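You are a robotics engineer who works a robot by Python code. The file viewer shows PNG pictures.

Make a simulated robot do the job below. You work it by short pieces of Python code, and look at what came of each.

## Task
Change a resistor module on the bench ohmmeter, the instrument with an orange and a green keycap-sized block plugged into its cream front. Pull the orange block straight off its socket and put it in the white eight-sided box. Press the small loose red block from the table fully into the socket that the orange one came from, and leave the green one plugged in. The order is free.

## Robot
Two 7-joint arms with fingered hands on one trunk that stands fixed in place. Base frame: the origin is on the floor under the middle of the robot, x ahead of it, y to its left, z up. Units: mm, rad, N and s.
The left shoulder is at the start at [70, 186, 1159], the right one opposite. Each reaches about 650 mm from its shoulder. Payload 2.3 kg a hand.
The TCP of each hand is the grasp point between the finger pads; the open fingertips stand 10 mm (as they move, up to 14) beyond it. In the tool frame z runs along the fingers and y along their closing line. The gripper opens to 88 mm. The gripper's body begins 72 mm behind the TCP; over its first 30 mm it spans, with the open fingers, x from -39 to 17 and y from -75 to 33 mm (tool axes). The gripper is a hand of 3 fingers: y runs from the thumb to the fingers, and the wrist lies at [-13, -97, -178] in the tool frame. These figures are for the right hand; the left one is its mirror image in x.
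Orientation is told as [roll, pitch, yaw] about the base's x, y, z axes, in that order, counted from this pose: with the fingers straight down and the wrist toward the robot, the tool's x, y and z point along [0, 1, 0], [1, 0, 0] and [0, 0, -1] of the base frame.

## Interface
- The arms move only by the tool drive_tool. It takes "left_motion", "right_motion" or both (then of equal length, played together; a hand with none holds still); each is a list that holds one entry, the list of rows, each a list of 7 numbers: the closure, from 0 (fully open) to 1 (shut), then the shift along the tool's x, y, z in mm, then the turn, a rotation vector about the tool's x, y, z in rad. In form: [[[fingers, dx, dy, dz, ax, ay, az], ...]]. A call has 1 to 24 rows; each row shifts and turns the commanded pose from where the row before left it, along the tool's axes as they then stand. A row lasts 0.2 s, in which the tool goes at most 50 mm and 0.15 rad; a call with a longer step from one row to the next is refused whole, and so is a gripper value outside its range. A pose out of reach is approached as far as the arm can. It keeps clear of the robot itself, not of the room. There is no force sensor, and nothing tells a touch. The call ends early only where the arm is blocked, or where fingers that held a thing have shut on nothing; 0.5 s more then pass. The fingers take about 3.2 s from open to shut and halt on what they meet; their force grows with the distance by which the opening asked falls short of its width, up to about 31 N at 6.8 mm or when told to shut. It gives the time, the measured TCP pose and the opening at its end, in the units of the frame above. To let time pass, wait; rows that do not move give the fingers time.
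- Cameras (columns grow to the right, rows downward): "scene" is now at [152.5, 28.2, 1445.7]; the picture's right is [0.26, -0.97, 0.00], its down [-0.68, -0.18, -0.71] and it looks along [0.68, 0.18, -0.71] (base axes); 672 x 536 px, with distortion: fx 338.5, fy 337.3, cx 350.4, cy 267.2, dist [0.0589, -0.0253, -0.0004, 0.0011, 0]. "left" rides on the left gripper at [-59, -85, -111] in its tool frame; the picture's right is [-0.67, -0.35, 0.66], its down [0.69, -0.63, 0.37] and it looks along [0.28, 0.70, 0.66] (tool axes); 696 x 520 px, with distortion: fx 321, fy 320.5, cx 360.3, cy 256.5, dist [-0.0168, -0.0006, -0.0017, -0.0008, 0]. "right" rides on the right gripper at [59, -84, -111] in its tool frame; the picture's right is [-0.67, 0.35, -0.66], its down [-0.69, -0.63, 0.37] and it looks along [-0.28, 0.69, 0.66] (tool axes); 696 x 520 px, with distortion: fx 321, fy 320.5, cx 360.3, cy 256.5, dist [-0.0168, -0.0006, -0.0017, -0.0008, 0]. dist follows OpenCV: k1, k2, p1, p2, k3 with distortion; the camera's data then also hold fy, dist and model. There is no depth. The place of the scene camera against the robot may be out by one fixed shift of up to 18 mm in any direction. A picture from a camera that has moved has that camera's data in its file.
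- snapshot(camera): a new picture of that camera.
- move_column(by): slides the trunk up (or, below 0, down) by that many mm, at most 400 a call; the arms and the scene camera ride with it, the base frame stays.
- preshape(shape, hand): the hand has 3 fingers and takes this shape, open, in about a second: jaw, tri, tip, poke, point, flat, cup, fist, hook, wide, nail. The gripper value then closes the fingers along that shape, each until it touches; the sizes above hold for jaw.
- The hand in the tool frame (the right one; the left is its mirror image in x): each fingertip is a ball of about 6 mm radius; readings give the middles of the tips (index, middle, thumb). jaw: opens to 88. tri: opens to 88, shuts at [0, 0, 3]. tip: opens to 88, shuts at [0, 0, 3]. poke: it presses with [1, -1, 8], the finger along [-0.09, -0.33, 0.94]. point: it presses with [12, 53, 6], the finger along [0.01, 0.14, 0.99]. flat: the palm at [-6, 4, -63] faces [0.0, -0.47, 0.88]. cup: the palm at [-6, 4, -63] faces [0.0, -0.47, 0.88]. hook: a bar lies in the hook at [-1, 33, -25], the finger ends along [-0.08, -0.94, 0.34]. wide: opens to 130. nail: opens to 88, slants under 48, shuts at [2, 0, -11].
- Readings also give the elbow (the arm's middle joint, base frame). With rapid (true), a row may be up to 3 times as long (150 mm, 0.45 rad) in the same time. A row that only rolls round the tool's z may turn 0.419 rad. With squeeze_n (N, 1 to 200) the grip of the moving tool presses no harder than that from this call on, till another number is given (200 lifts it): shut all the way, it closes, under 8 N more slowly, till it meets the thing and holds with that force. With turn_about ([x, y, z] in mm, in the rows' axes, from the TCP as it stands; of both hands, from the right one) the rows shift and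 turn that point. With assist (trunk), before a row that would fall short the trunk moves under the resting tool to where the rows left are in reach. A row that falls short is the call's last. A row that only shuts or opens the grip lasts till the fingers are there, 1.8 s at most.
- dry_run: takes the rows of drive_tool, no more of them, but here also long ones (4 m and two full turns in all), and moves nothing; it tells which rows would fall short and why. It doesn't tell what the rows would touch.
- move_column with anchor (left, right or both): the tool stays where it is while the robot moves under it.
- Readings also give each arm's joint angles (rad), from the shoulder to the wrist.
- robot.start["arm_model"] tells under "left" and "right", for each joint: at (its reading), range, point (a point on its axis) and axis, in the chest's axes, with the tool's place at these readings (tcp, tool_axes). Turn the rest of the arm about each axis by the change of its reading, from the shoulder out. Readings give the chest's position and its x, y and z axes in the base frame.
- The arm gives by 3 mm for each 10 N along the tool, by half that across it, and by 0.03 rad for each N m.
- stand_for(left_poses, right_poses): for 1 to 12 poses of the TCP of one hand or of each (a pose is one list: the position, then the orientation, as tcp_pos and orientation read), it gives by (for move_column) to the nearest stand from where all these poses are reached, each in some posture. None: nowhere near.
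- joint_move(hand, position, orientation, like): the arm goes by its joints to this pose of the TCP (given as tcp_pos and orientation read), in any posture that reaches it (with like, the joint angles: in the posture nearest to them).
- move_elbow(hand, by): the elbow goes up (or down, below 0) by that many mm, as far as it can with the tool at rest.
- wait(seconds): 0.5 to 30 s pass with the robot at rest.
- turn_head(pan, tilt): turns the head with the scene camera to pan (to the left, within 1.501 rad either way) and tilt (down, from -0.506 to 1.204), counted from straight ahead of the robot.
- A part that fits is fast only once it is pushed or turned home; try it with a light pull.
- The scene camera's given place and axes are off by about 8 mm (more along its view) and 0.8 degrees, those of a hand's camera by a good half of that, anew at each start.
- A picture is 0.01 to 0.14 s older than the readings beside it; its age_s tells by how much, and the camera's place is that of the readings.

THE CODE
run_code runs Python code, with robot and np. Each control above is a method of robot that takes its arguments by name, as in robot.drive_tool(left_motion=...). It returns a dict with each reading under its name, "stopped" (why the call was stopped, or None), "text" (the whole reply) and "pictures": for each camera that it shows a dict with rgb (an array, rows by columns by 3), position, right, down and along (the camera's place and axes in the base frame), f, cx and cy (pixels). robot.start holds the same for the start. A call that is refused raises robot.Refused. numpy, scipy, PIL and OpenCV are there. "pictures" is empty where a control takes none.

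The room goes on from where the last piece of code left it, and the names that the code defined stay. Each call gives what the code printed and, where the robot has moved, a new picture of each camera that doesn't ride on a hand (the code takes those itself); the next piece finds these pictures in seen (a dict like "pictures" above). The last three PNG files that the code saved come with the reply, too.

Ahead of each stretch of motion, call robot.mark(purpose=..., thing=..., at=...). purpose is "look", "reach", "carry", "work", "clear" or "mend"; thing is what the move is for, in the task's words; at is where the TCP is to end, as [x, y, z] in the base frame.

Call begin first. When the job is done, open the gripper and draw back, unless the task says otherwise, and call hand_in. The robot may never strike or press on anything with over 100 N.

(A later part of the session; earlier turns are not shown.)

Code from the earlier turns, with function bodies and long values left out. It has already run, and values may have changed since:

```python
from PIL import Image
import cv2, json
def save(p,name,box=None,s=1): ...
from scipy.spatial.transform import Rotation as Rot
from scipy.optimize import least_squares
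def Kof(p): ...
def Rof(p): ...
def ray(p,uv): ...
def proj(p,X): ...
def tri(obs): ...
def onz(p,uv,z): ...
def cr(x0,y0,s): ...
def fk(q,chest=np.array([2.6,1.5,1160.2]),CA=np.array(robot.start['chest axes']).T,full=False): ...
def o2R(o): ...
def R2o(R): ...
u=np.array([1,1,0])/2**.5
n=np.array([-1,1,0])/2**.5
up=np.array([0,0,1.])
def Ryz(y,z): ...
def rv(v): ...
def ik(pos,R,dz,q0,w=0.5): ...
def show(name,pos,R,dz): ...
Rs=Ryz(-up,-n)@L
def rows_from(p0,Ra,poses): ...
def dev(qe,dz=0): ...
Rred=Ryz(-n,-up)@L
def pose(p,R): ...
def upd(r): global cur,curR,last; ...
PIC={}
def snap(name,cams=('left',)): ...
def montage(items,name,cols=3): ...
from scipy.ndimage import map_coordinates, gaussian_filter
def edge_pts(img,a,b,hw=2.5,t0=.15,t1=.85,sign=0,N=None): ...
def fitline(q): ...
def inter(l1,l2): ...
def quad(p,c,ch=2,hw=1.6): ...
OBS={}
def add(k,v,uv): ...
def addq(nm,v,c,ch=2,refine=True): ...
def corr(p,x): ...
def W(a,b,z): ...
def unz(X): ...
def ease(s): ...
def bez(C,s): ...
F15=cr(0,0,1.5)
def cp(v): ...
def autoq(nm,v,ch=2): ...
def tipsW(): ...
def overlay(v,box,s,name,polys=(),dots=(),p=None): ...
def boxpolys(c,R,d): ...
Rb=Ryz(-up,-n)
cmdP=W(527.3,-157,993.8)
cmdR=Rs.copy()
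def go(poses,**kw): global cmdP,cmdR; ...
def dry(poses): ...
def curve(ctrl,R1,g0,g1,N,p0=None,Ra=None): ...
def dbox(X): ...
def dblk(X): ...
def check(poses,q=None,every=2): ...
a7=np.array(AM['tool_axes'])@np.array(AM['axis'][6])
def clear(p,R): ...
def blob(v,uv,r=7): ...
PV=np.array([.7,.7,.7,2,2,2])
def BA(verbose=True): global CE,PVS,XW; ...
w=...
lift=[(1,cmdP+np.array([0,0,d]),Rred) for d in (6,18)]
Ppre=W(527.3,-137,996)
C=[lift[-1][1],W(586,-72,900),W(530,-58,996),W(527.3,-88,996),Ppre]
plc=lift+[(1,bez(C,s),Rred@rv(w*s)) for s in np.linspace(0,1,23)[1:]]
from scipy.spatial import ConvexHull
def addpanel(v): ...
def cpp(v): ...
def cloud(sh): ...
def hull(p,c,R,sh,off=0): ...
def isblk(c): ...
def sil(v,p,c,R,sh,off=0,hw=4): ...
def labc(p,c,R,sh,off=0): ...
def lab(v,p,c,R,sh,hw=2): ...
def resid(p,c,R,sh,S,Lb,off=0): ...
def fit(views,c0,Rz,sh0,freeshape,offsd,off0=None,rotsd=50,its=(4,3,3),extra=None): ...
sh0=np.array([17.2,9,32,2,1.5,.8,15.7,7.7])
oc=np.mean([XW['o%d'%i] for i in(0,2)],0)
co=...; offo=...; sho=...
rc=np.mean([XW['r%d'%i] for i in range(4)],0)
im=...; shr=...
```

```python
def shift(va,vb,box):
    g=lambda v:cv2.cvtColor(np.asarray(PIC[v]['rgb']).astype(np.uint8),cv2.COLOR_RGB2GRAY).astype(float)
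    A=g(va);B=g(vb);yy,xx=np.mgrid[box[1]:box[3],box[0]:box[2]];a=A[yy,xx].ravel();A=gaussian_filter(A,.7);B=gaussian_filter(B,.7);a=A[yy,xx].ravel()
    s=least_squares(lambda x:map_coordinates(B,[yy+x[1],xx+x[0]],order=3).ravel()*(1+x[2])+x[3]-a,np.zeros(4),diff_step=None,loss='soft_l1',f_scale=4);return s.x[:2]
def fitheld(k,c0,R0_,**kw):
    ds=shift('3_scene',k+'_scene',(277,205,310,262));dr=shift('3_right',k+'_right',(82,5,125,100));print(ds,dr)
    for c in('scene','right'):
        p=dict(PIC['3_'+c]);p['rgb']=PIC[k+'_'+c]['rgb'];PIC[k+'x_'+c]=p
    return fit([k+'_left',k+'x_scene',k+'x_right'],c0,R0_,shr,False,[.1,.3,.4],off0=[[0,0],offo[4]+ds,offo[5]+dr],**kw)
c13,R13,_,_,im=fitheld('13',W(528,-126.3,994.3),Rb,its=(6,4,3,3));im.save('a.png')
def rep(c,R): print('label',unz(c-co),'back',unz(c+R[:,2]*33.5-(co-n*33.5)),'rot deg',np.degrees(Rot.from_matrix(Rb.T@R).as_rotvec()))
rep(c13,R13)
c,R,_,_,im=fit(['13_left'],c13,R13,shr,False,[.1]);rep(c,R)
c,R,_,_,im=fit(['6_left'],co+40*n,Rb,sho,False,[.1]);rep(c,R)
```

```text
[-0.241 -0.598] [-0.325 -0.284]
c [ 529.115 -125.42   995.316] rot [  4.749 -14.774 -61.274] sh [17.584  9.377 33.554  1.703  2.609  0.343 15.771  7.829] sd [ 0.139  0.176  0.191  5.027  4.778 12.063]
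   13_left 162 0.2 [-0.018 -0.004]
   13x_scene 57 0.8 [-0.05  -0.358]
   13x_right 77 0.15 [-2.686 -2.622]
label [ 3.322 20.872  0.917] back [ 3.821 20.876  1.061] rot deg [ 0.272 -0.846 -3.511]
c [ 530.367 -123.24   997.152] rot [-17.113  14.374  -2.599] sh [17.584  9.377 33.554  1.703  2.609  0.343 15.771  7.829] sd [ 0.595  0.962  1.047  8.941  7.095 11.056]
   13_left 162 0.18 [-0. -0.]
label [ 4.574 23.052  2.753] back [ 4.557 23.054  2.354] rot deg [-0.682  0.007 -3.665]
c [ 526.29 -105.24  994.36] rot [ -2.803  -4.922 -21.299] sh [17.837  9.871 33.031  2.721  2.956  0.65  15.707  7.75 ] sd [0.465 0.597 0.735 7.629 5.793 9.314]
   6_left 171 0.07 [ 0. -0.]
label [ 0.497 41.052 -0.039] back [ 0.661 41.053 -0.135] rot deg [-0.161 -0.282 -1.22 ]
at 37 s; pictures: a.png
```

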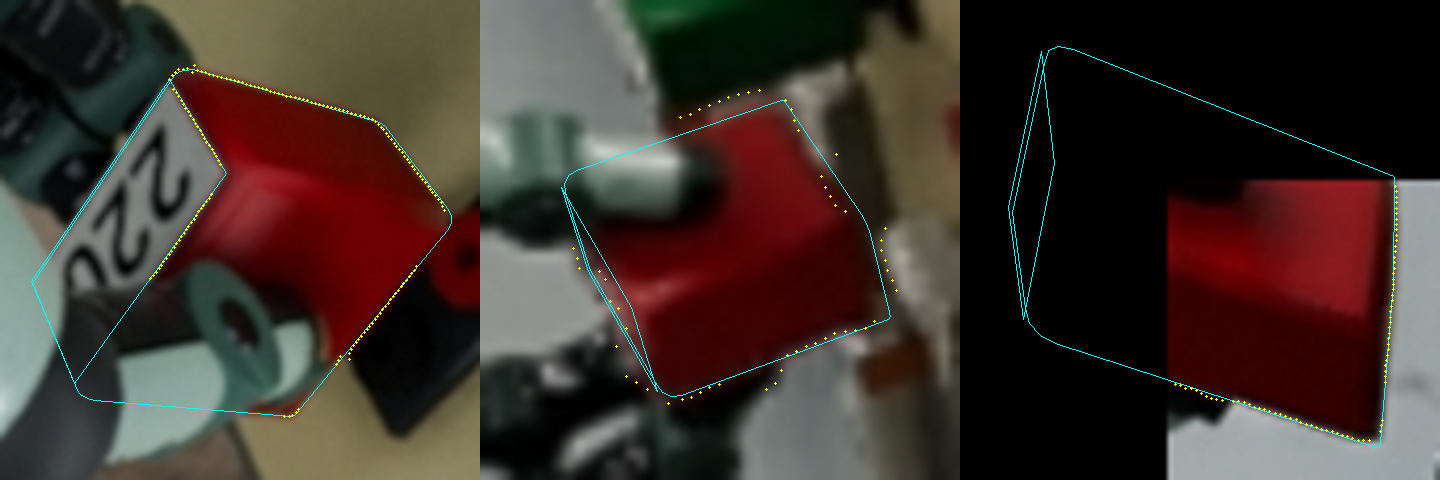

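```python
Rest=Rb@rv(np.radians([0,-.5,-3.4]));back=co-n*33.5+W(4.0,21.3,1.3)
dR=Rb@Rest.T
tgt=co-n*33.5+4*n
P1=tgt+dR@(cmdP-back);R1=dR@cmdR;print(unz(P1))
robot.mark(purpose='carry',thing='red block',at=list(map(float,P1)))
go(curve([P1+6*n,P1],R1,1,1,5));snap('14',('left','right','scene'))
def loc(k):
    v=k+'_left';addpanel(v);p=cp(v);ks=[q for q in OBS if v in OBS[q]]
    s=least_squares(lambda x:np.r_[(proj(corr(p,x),[XW[q] for q in ks])-[OBS[q][v] for q in ks]).ravel()/.25,x/PV],np.zeros(6));PVS[v]=s.x;print('pv',s.x,np.abs(s.fun[:-6]).max()*.25)
loc('14')
c14,R14,_,_,im=fitheld('14',co+4*n,Rb);im.save('a.png');rep(c14,R14)
c,R,_,_,im=fit(['14_left'],c14,R14,shr,False,[.1]);rep(c,R)
montage([(PIC['5_right'],(0,0,120,120),5),(PIC['14_right'],(0,0,120,120),5),(PIC['5_left'],(325,250,445,370),5),(PIC['14_left'],(325,250,445,370),5)],'b.png',2)
```

```text
[ 523.474 -154.279  994.557]
t 38.2 stop None pos [478.5 260.8 995.5] unz 522.8 -153.9 ori [-1.395, 1.515, 0.781] w 13.9 q [2.578, 1.021, 0.216, 1.468, -0.068, -0.843, 1.641] chest [3.6, 3.3, 1059.2] tips [[-6.3, 13.1, 2.8], [8.1, 12.6, 3.0], [-2.2, -14.2, 2.4]]
err [-0.71   0.342  0.943] [ 0.001 -0.003 -0.003]
g 14_left [[-0.2, 0.3], [-0.2, 0.3], [0.0, 0.4], [-0.2, 0.3]]
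pv [-0.131  0.044  0.161 -1.709 -1.777 -0.144] 0.15543312253805652
[-0.194 -0.524] [ 0.064 -0.024]
c [ 525.813 -140.821  994.058] rot [ 13.355 -11.95   34.485] sh [17.584  9.377 33.554  1.703  2.609  0.343 15.771  7.829] sd [ 0.118  0.176  0.16   4.898  4.574 11.034]
   14_left 146 0.11 [0.008 0.001]
   14x_scene 46 0.45 [-0.114 -0.177]
   14x_right 110 0.24 [-2.74  -2.029]
label [ 0.02   5.471 -0.342] back [0.412 5.476 0.112] rot deg [ 0.765 -0.685  1.976]
c [ 526.302 -139.962  994.923] rot [ -9.754   8.884 -19.321] sh [17.584  9.377 33.554  1.703  2.609  0.343 15.771  7.829] sd [ 0.715  1.031  1.163  9.343  9.395 14.396]
   14_left 145 0.09 [-0. -0.]
label [0.509 6.33  0.523] back [0.612 6.33  0.644] rot deg [ 0.204 -0.178  0.869]
at 38 s; pictures: scene, a.png, b.png
```

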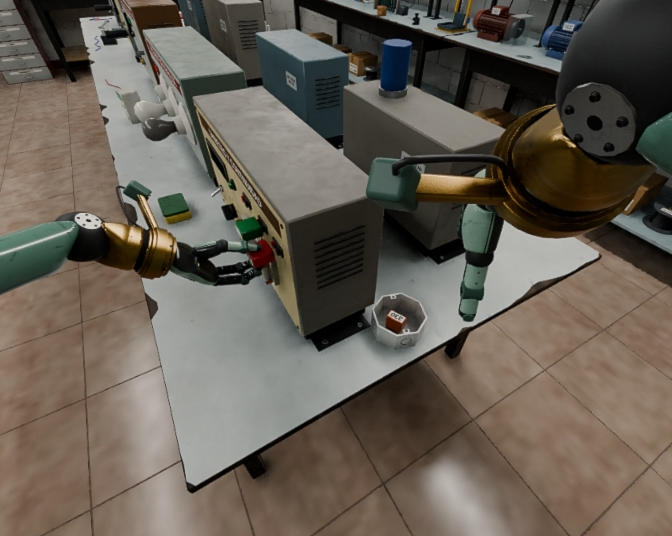

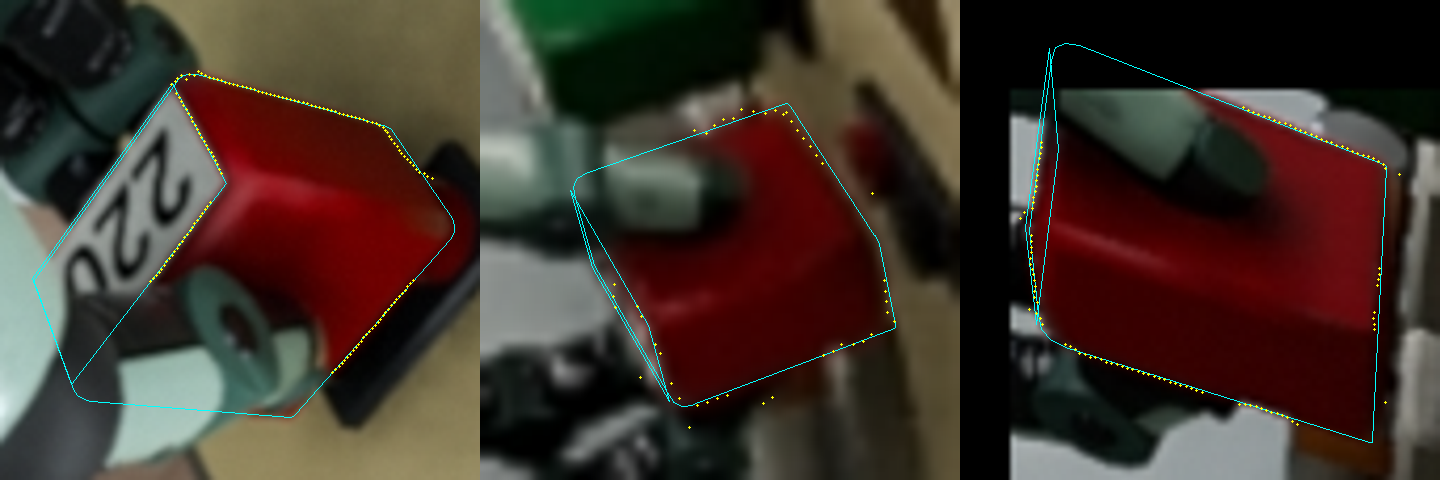

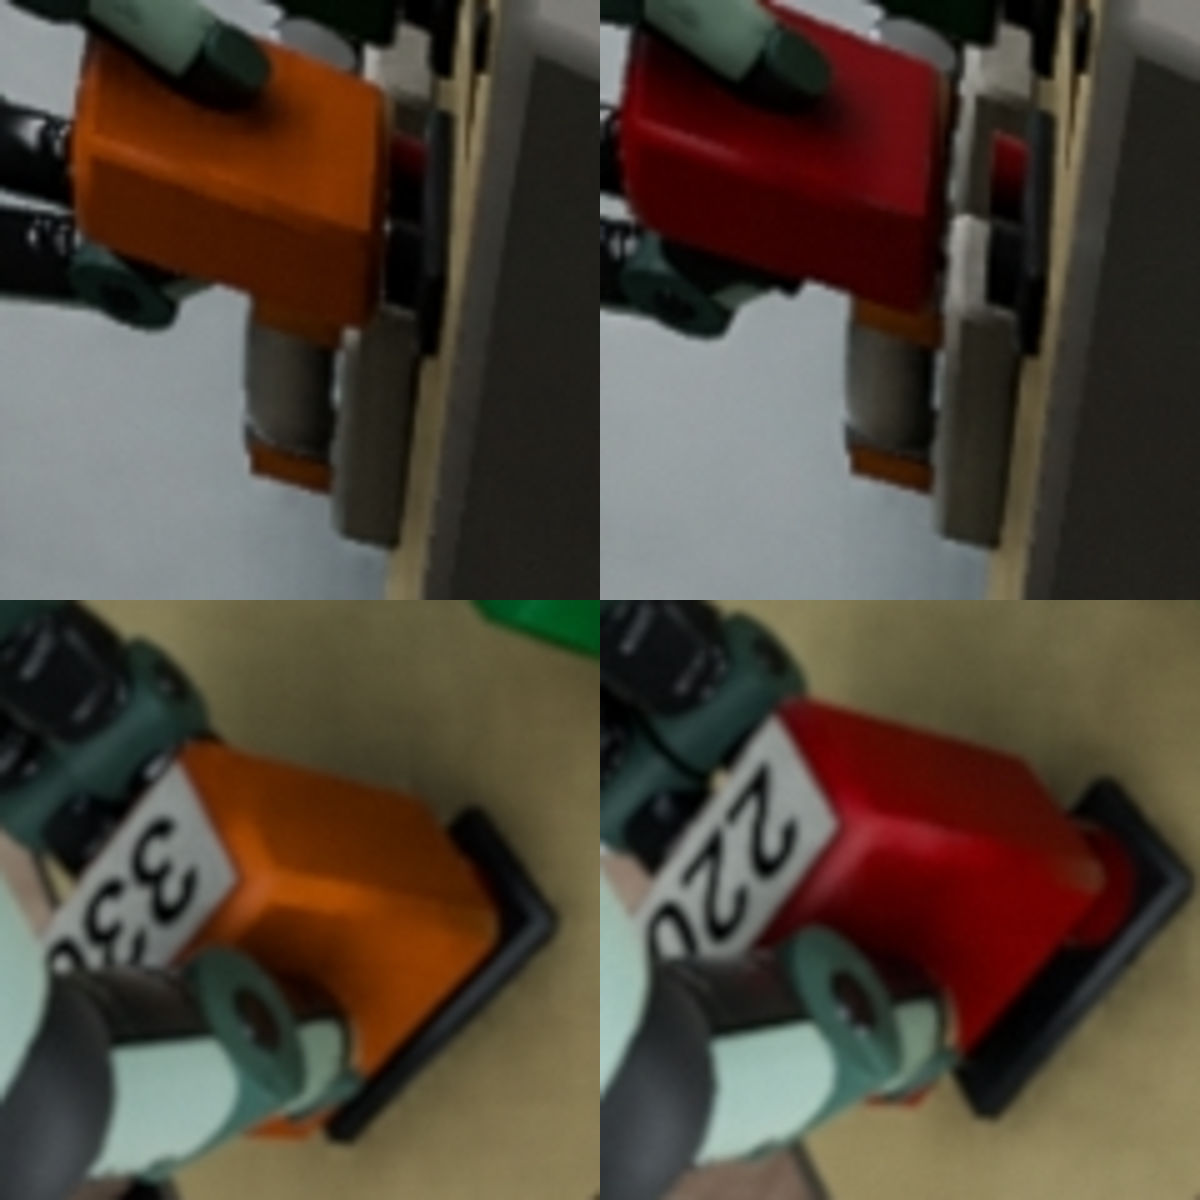

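```python
dR=Rb@rv(np.radians([0,.2,-.9]))@Rb.T
back=co-n*33.5+W(.45,5.6,.25)
P2=co-n*33.5+dR@(cmdP-back);R2=dR@cmdR;print(unz(P2))
robot.mark(purpose='work',thing='red block',at=list(map(float,P2)))
go([(1,P2+n*d,R2) for d in(3.5,1.5,0,-1.5,-3,-4.5,-6)]);snap('15',('left','right','scene'))
loc('15')
c15,R15,_,_,im=fitheld('15',co,Rb);im.save('a.png');rep(c15,R15)
c,R,_,_,im=fit(['15_left'],c15,R15,shr,False,[.1]);rep(c,R)
def tcpvis(k):
    p=cpp(k+'_left');p0=cpp('14_left');return p['position']+Rof(p)@Rof(p0).T@(P1-p0['position'])
print('tcp vis',unz(tcpvis('15')-P2))
montage([(PIC['5_right'],(0,0,120,120),5),(PIC['15_right'],(0,0,120,120),5),(PIC['5_left'],(325,250,445,370),5),(PIC['15_left'],(325,250,445,370),5)],'b.png',2)
```

```text
[ 523.093 -159.869  994.35 ]
t 39.8 stop None pos [483.2 255.9 995.7] unz 522.6 -160.7 ori [-1.408, 1.526, 0.763] w 13.9 q [2.51, 0.979, 0.264, 1.431, -0.031, -0.848, 1.641] chest [-0.1, 7.4, 1058.9] tips [[-5.4, 13.5, 2.8], [8.1, 12.6, 3.0], [-2.0, -12.9, 1.7]]
err [-0.47   5.144  1.35 ] [ 0.    -0.002  0.001]
g 15_left [[-0.7, 0.9], [-0.5, 0.9], [-0.1, 0.8], [-0.6, 0.7]]
pv [ 0.862  0.143  0.081 -3.166 -2.875  1.716] 0.28806469437171245
[ 3.844 -0.925] [3.882 1.945]
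c [ 525.73  -146.404  994.216] rot [ 7.572 -4.498 25.97 ] sh [17.584  9.377 33.554  1.703  2.609  0.343 15.771  7.829] sd [ 0.122  0.179  0.168  4.968  4.309 11.238]
   15_left 168 0.11 [-0.012  0.   ]
   15x_scene 56 0.65 [ 3.864 -0.678]
   15x_right 114 0.25 [ 1.441 -0.328]
label [-0.063 -0.112 -0.184] back [ 0.084 -0.11   0.072] rot deg [ 0.434 -0.258  1.488]
c [ 525.801 -146.243  994.421] rot [ -4.522   2.246 -14.664] sh [17.584  9.377 33.554  1.703  2.609  0.343 15.771  7.829] sd [ 0.688  1.006  1.119  9.538  8.479 12.597]
   15_left 169 0.1 [ 0. -0.]
label [0.008 0.049 0.022] back [0.083 0.049 0.124] rot deg [ 0.175 -0.129  0.648]
tcp vis [ 0.548 -0.73   0.334]
at 40 s; pictures: scene, a.png, b.png
```

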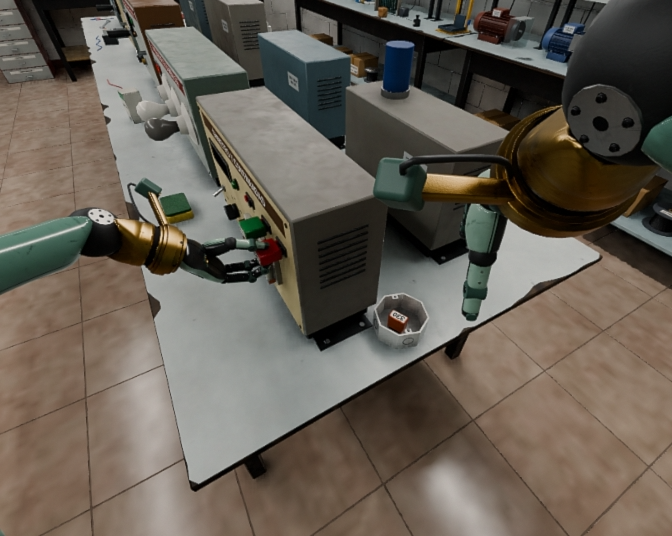

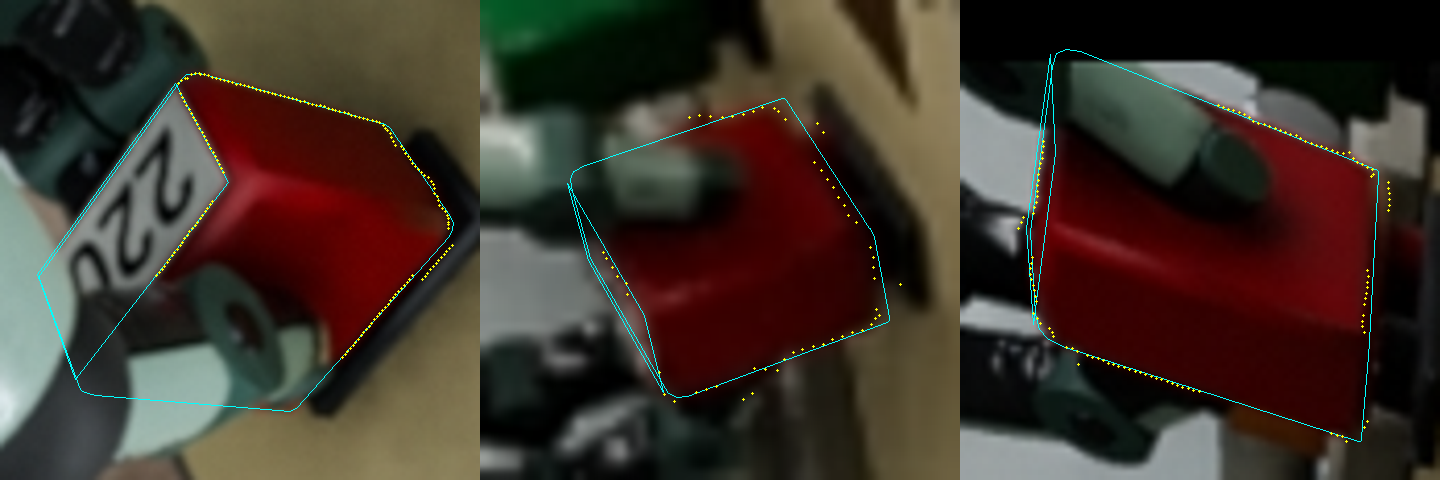

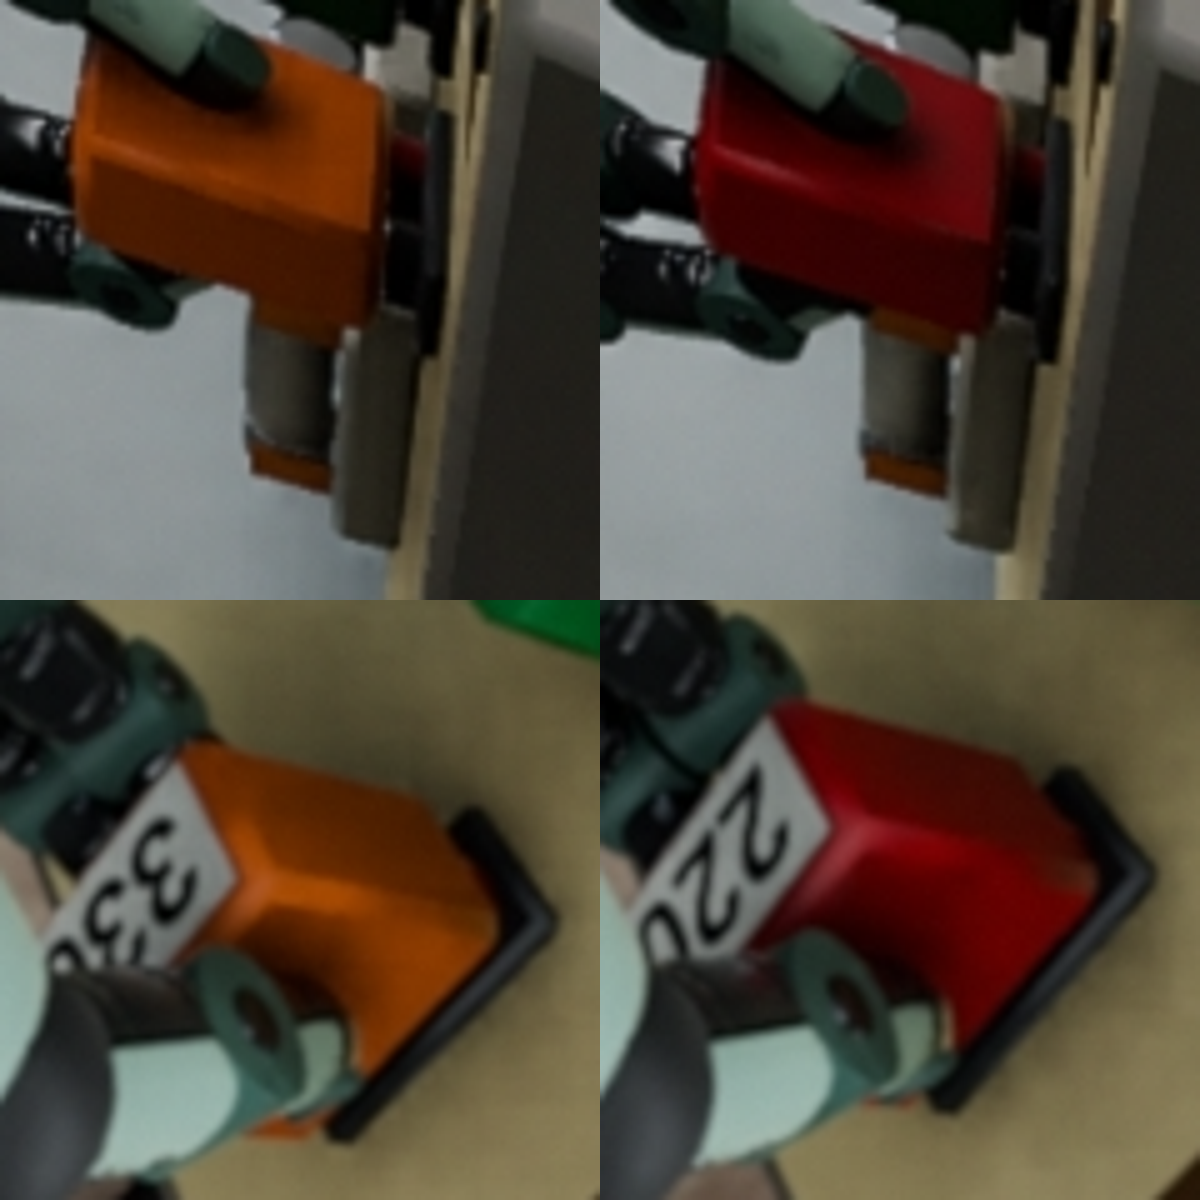

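```python
robot.mark(purpose='work',thing='red block',at=list(map(float,P2)))
go([(1,P2+n*d,R2) for d in(-3.5,-1.5,-.2,.8)]);snap('16',('left','right','scene'))
loc('16')
c16,R16,_,_,im=fitheld('16',co,Rb);rep(c16,R16)
c,R,_,_,im=fit(['16_left'],c16,R16,shr,False,[.1]);rep(c,R)
print('tcp vis',unz(tcpvis('16')-P2))
montage([(PIC['15_right'],(0,0,120,120),5),(PIC['16_right'],(0,0,120,120),5),(PIC['15_left'],(325,250,445,370),5),(PIC['16_left'],(325,250,445,370),5)],'b.png',2)
```

```text
t 40.7 stop None pos [483.  256.2 995.7] unz 522.7 -160.4 ori [-1.382, 1.526, 0.791] w 13.9 q [2.536, 0.997, 0.244, 1.44, -0.042, -0.853, 1.639] chest [2.4, 3.0, 1058.7] tips [[-6.8, 13.1, 3.4], [8.1, 12.6, 3.0], [-2.0, -12.9, 1.7]]
err [-0.399 -1.302  1.35 ] [-0.001 -0.004  0.001]
g 16_left [[-0.6, 0.8], [-0.4, 0.8], [-0.0, 0.8], [-0.6, 0.7]]
pv [ 0.68   0.218 -0.025 -3.128 -2.378  1.824] 0.2820115205246907
[ 1.483 -0.713] [-0.859 -0.867]
c [ 525.881 -146.088  994.355] rot [ 7.728 -1.048 35.823] sh [17.584  9.377 33.554  1.703  2.609  0.343 15.771  7.829] sd [ 0.121  0.187  0.164  5.258  4.366 11.893]
   16_left 168 0.19 [0.014 0.002]
   16x_scene 55 0.39 [ 1.421 -0.296]
   16x_right 111 0.31 [-3.666 -2.775]
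label [ 0.088  0.204 -0.045] back [0.118 0.205 0.215] rot deg [ 0.443 -0.06   2.053]
c [ 526.012 -145.87   994.734] rot [ -6.231   0.696 -20.486] sh [17.584  9.377 33.554  1.703  2.609  0.343 15.771  7.829] sd [ 0.69   0.986  1.117  9.269  8.698 12.666]
   16_left 167 0.11 [-0. -0.]
label [0.219 0.422 0.334] back [0.232 0.422 0.385] rot deg [ 0.086 -0.022  0.879]
tcp vis [ 0.444 -0.201  0.385]
at 41 s; pictures: scene, b.png
```

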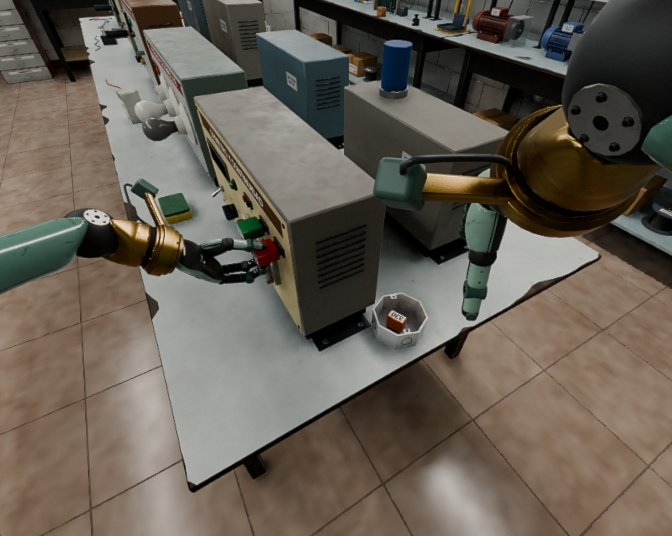

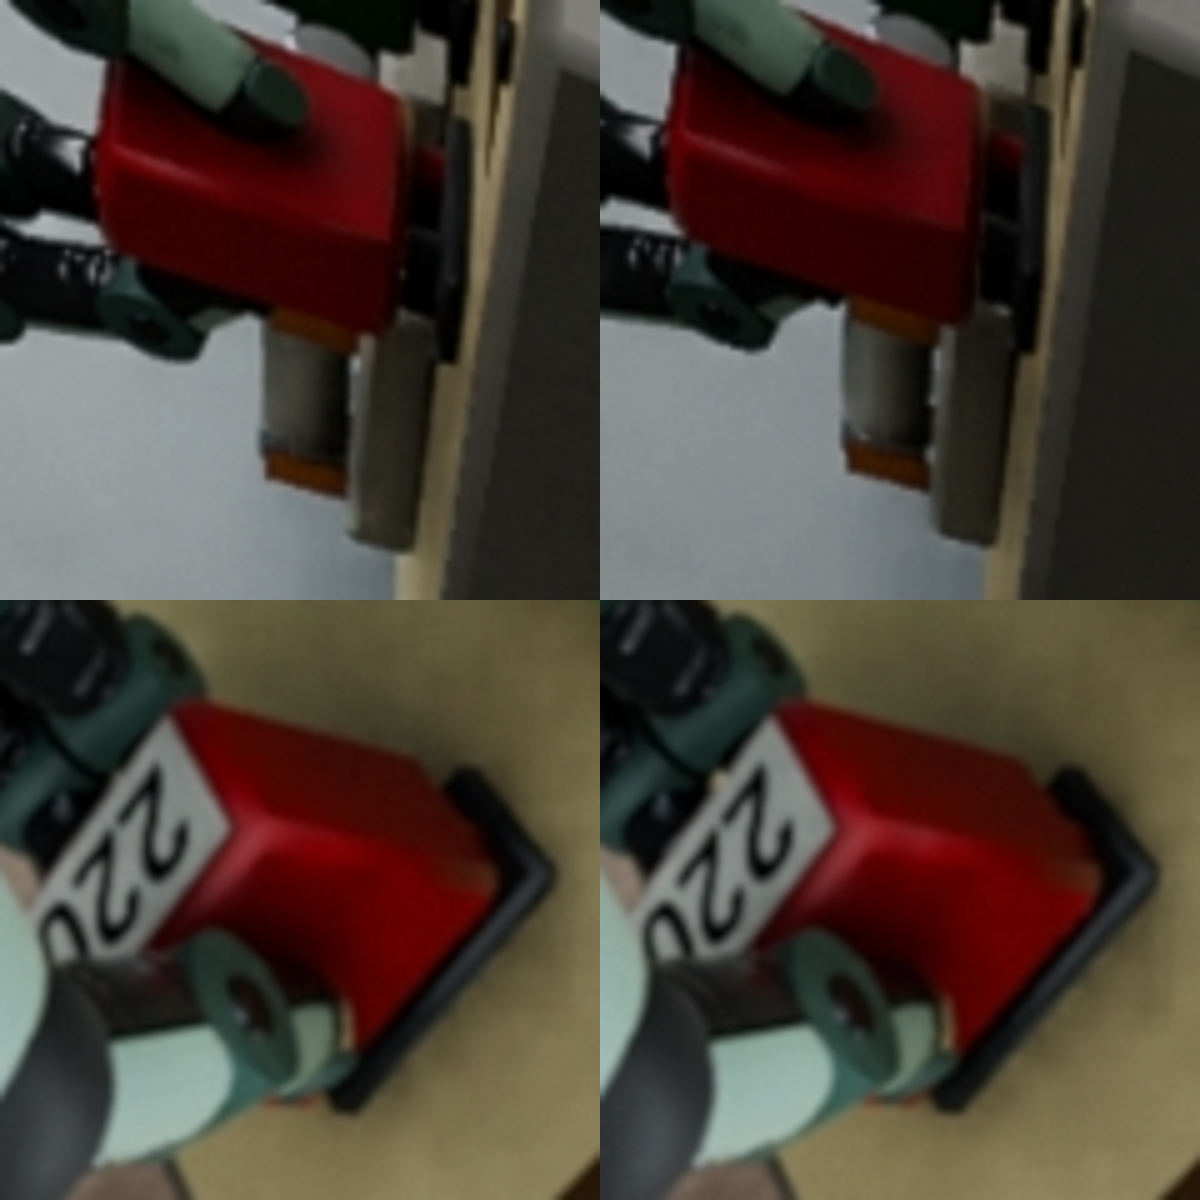

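```python
snap('17',('left','right','scene'));loc('17')
c17,R17,_,_,im=fitheld('17',co,Rb);rep(c17,R17)
print('tcp vis',unz(tcpvis('17')-P2))
for k in('14','15','16','17'): print(k,unz(PIC[k+'_scene']['position']),PIC[k+'_scene']['along'],unz(PIC[k+'_right']['position']),unz(PIC[k+'_left']['position']))
print(last['head pan, tilt'])
```

```text
g 17_left [[-0.6, 0.7], [-0.4, 0.8], [-0.1, 0.8], [-0.6, 0.7]]
pv [ 0.678  0.231 -0.022 -3.072 -2.366  1.829] 0.2524358025349329
[ 1.487 -0.712] [-0.856 -0.864]
c [ 525.872 -146.089  994.384] rot [ 6.333 -1.472 34.319] sh [17.584  9.377 33.554  1.703  2.609  0.343 15.771  7.829] sd [ 0.12   0.185  0.165  5.143  4.27  11.869]
   17_left 166 0.16 [0.013 0.002]
   17x_scene 54 0.43 [ 1.447 -0.303]
   17x_right 108 0.3 [-3.654 -2.794]
label [ 0.079  0.203 -0.016] back [0.124 0.204 0.197] rot deg [ 0.363 -0.084  1.966]
tcp vis [ 0.439 -0.204  0.385]
14 [ 129.259  -87.54  1344.9  ] [ 0.682  0.179 -0.709] [ 240.841 -176.635 1249.5  ] [ 597.293  -54.235 1083.4  ]
15 [ 129.259  -79.62  1345.4  ] [ 0.685  0.177 -0.707] [ 241.053 -172.746 1250.8  ] [ 598.566  -60.175 1082.1  ]
16 [ 129.471  -85.065 1345.1  ] [ 0.683  0.177 -0.708] [ 240.699 -178.191 1248.9  ] [ 598.637  -59.963 1082.2  ]
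17 [ 129.471  -85.065 1345.1  ] [ 0.683  0.177 -0.708] [ 240.699 -178.191 1248.9  ] [ 598.637  -59.963 1082.2  ]
[0.258, 0.784]
at 41 s; pictures: none, as the robot has not moved
```

```python
go([(1,P2+n*d,R2) for d in(1.4,2.0)]);snap('18',('left','right','scene'));loc('18')
c18,R18,_,_,im=fitheld('18',co,Rb);rep(c18,R18)
print('tcp vis',unz(tcpvis('18')-P2))
for k in('14','17','18'): print(k,unz(PIC[k+'_scene']['position']),unz(PIC[k+'_right']['position']),unz(PIC[k+'_left']['position']))
montage([(PIC['17_right'],(0,0,120,120),5),(PIC['18_right'],(0,0,120,120),5),(PIC['17_left'],(325,250,445,370),5),(PIC['18_left'],(325,250,445,370),5)],'b.png',2)
```

```text
t 41.5 stop None pos [483.5 257.9 996.1] unz 524.2 -159.5 ori [-1.409, 1.524, 0.765] w 13.9 q [2.555, 1.005, 0.232, 1.454, -0.049, -0.85, 1.641] chest [5.0, 3.7, 1059.1] tips [[-6.8, 13.1, 3.4], [8.1, 12.6, 3.0], [-2.0, -12.9, 1.7]]
err [ 1.156 -1.654  1.75 ] [-0.    -0.005  0.003]
g 18_left [[-0.2, 0.4], [-0.2, 0.4], [0.1, 0.6], [-0.3, 0.4]]
pv [ 0.    -0.301 -0.131 -1.591 -0.43   0.913] 0.21409909367611135
[-0.285 -0.329] [-0.788 -0.584]
c [ 525.864 -146.089  994.375] rot [ 7.069 -2.153 37.947] sh [17.584  9.377 33.554  1.703  2.609  0.343 15.771  7.829] sd [ 0.119  0.182  0.161  5.271  4.29  12.24 ]
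   18_left 170 0.19 [0.013 0.002]
   18x_scene 56 0.37 [-0.276  0.094]
   18x_right 118 0.25 [-3.587 -2.528]
label [ 0.071  0.203 -0.025] back [0.138 0.204 0.213] rot deg [ 0.405 -0.123  2.174]
tcp vis [0.344 0.102 0.44 ]
14 [ 129.259  -87.54  1344.9  ] [ 240.841 -176.635 1249.5  ] [ 597.293  -54.235 1083.4  ]
17 [ 129.471  -85.065 1345.1  ] [ 240.699 -178.191 1248.9  ] [ 598.637  -59.963 1082.2  ]
18 [ 130.532  -87.964 1344.7  ] [ 241.194 -175.857 1249.5  ] [ 598.354  -60.245 1082.7  ]
at 41 s; pictures: scene, b.png
```

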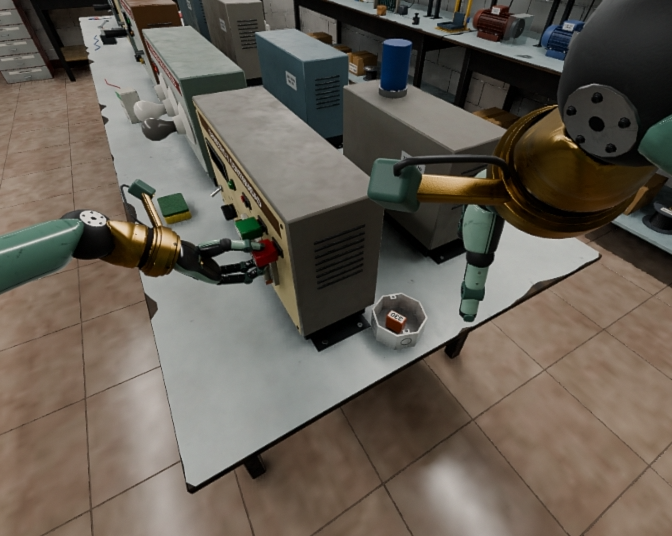

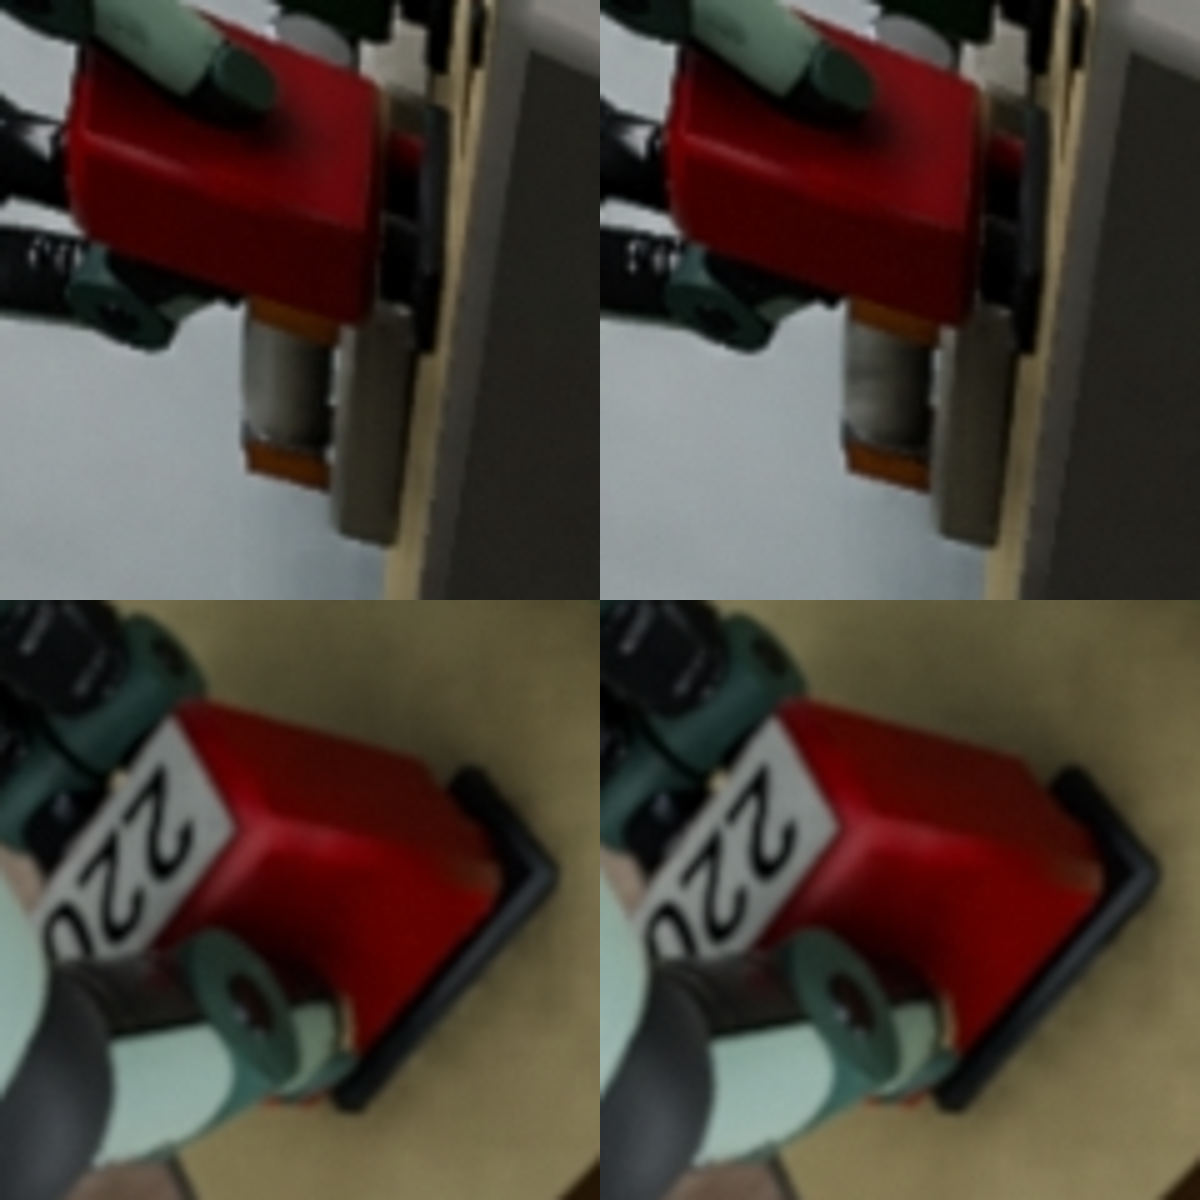

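```python
go([(1,P2+n*d,R2) for d in(2.7,3.3)]);snap('19',('left','right','scene'));loc('19')
c19,R19,_,_,im=fitheld('19',co,Rb);rep(c19,R19)
print('tcp vis',unz(tcpvis('19')-P2))
for k in('14','18','19'): print(k,unz(PIC[k+'_scene']['position']),unz(PIC[k+'_right']['position']),unz(PIC[k+'_left']['position']))
montage([(PIC['18_right'],(0,0,120,120),5),(PIC['19_right'],(0,0,120,120),5),(PIC['18_left'],(325,250,445,370),5),(PIC['19_left'],(325,250,445,370),5)],'b.png',2)
```

```text
t 42.0 stop None pos [483.4 258.1 996.2] unz 524.3 -159.3 ori [-1.395, 1.524, 0.776] w 13.8 q [2.56, 1.012, 0.229, 1.452, -0.051, -0.857, 1.637] chest [6.1, 2.4, 1058.5] tips [[-6.8, 13.1, 3.4], [8.1, 12.6, 3.0], [-2.0, -12.9, 1.7]]
err [ 1.227 -2.742  1.85 ] [-0.001 -0.002  0.003]
g 19_left [[-0.3, 0.5], [-0.2, 0.4], [0.1, 0.5], [-0.3, 0.5]]
pv [ 0.025 -0.352 -0.153 -1.933 -0.296  0.686] 0.23297612864092798
[-1.223 -0.196] [-1.268 -0.823]
c [ 525.886 -146.091  994.355] rot [ 9.027 -1.339 45.346] sh [17.584  9.377 33.554  1.703  2.609  0.343 15.771  7.829] sd [ 0.121  0.185  0.162  5.511  4.441 12.474]
   19_left 169 0.24 [0.016 0.001]
   19x_scene 59 0.37 [-1.211  0.249]
   19x_right 120 0.24 [-4.106 -2.738]
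label [ 0.092  0.201 -0.045] back [0.13  0.203 0.259] rot deg [ 0.517 -0.077  2.598]
tcp vis [0.404 0.379 0.508]
14 [ 129.259  -87.54  1344.9  ] [ 240.841 -176.635 1249.5  ] [ 597.293  -54.235 1083.4  ]
18 [ 130.532  -87.964 1344.7  ] [ 241.194 -175.857 1249.5  ] [ 598.354  -60.245 1082.7  ]
19 [ 130.178  -90.156 1344.6  ] [ 240.346 -177.696 1249.6  ] [ 598.495  -60.104 1082.8  ]
at 42 s; pictures: scene, b.png
```

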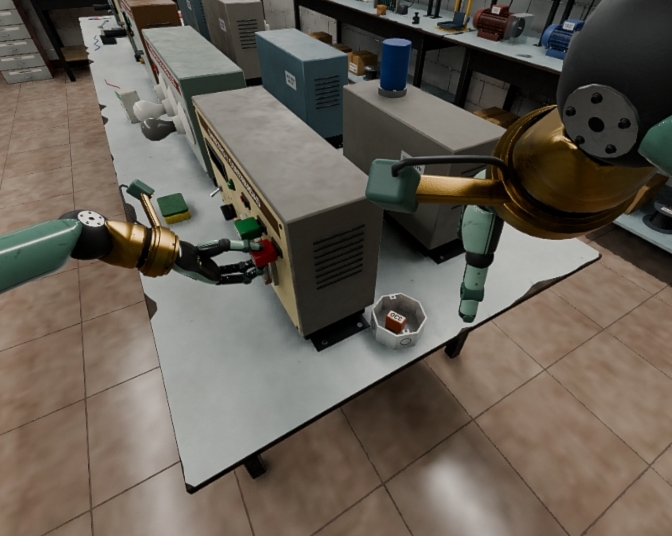

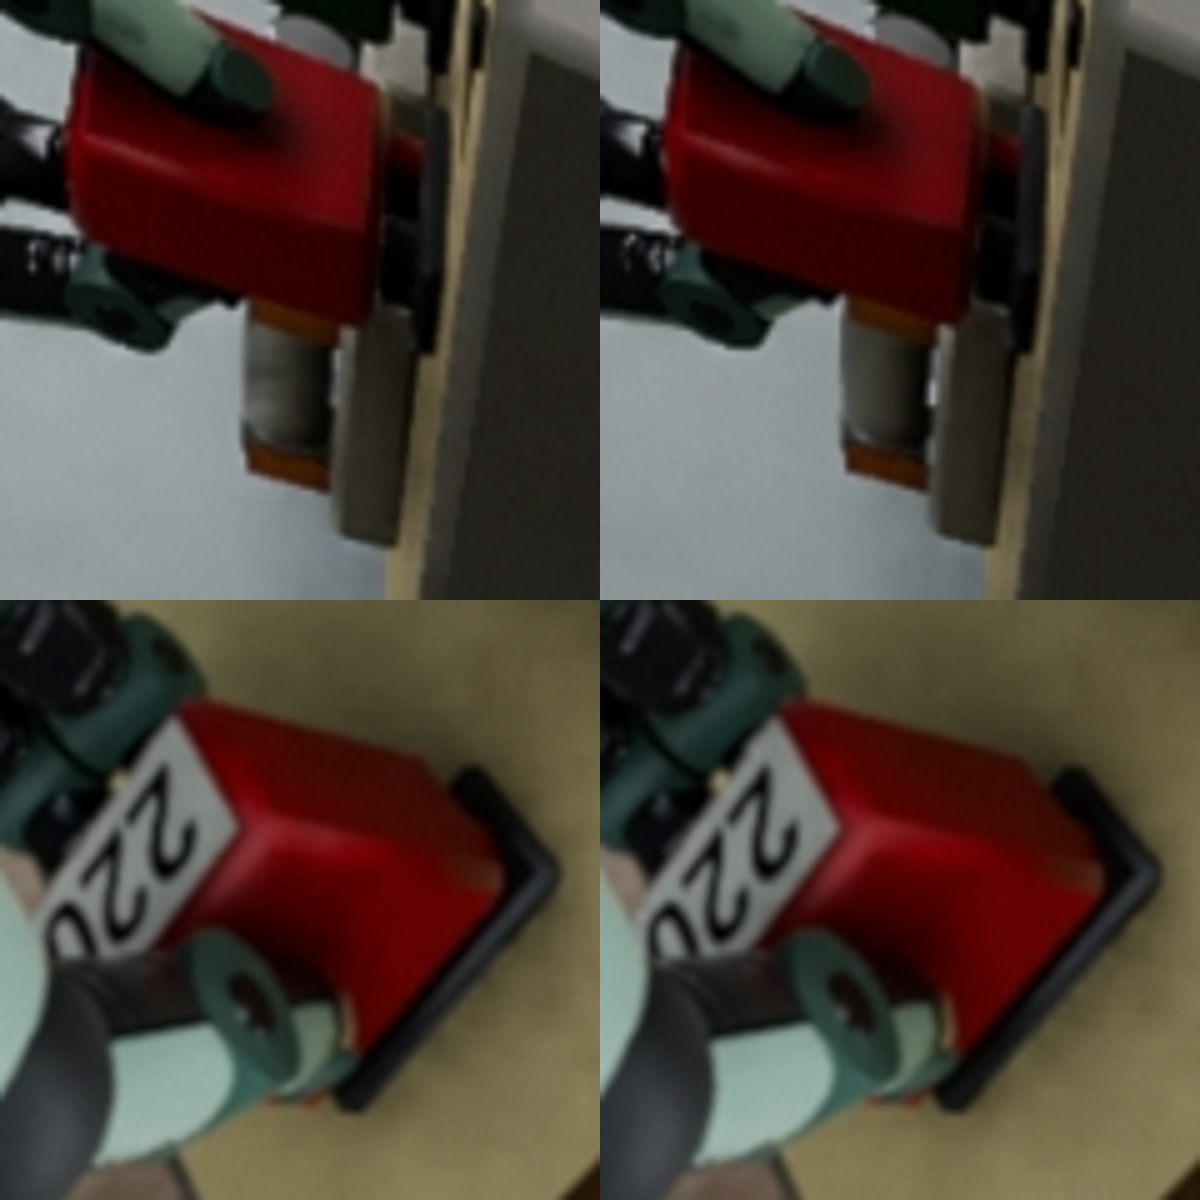

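```python
Pend=P2+n*95+np.array([0,0,10])-u*15
robot.mark(purpose='clear',thing='red block',at=list(map(float,Pend)))
pl=[(1,P2+n*1.5,R2),(.58,P2+n*1.5,R2),(.58,P2+n*8,R2),(.58,P2+n*18,R2),(.55,P2+n*30,R2)]+curve([P2+n*60,Pend],R2,.55,0,7,p0=P2+n*30,Ra=R2)
if dry(pl):
    go(pl);snap('20',('left','right','scene'))
    save(PIC['20_left'],'a.png',s=1.5)
    montage([(PIC['3_right'],(0,0,120,120),5),(PIC['20_right'],(0,0,120,120),5),(PIC['2_scene'],(230,180,430,380),3),(PIC['20_scene'],(230,180,430,380),3)],'b.png',2)
    loc('20');c20,R20,_,_,im=fitheld('20',co,Rb);rep(c20,R20);im.save('c.png')
    c,R,_,_,im=fit(['20_left'],c20,R20,shr,False,[.1]);rep(c,R)
```

```text
max step 12.00838932841001 0.0
every row is in reach
left fingertips at the last pose, as now bent (base frame): [[413.0, 315.0, 992.0], [400.0, 307.0, 991.0], [406.0, 312.0, 1017.0]]
t 45.8 stop None pos [ 403.9  313.6 1005.3] unz 507.3 -63.9 ori [-1.393, 1.524, 0.777] w 81.1 q [2.976, 0.848, -0.497, 1.585, 0.349, -1.052, 1.204] chest [2.8, 3.7, 1059.6] tips [[-5.2, 49.9, 2.1], [9.5, 50.0, 2.8], [-0.3, -50.0, 0.6]]
err [-0.743  1.018  0.95 ] [-0.001 -0.001  0.003]
Traceback (most recent call last):
  File "code37", line 9, in <module>
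    loc('20');c20,R20,_,_,im=fitheld('20',co,Rb);rep(c20,R20);im.save('c.png')
    ~~~^^^^^^
  File "code31", line 9, in loc
    v=k+'_left';addpanel(v);p=cp(v);ks=[q for q in OBS if v in OBS[q]]
                ~~~~~~~~^^^
  File "code29", line 5, in addpanel
    for k,rr in(('scrT',12),('scrB',5),('jack',9)): add(k,v,blob(v,proj(p,XW[k])[0],rr))
                                                            ~~~~^^^^^^^^^^^^^^^^^^^^^^^
  File "code25", line 11, in blob
    yy,xx=np.mgrid[int(c[1])-r-1:int(c[1])+r+2,int(c[0])-r-1:int(c[0])+r+2];m=(xx-c[0])**2+(yy-c[1])**2<r*r;a=img[yy,xx]
                                                                                                              ~~~^^^^^^^
IndexError: index 696 is out of bounds for axis 1 with size 696
at 46 s; pictures: scene, a.png, b.png
```

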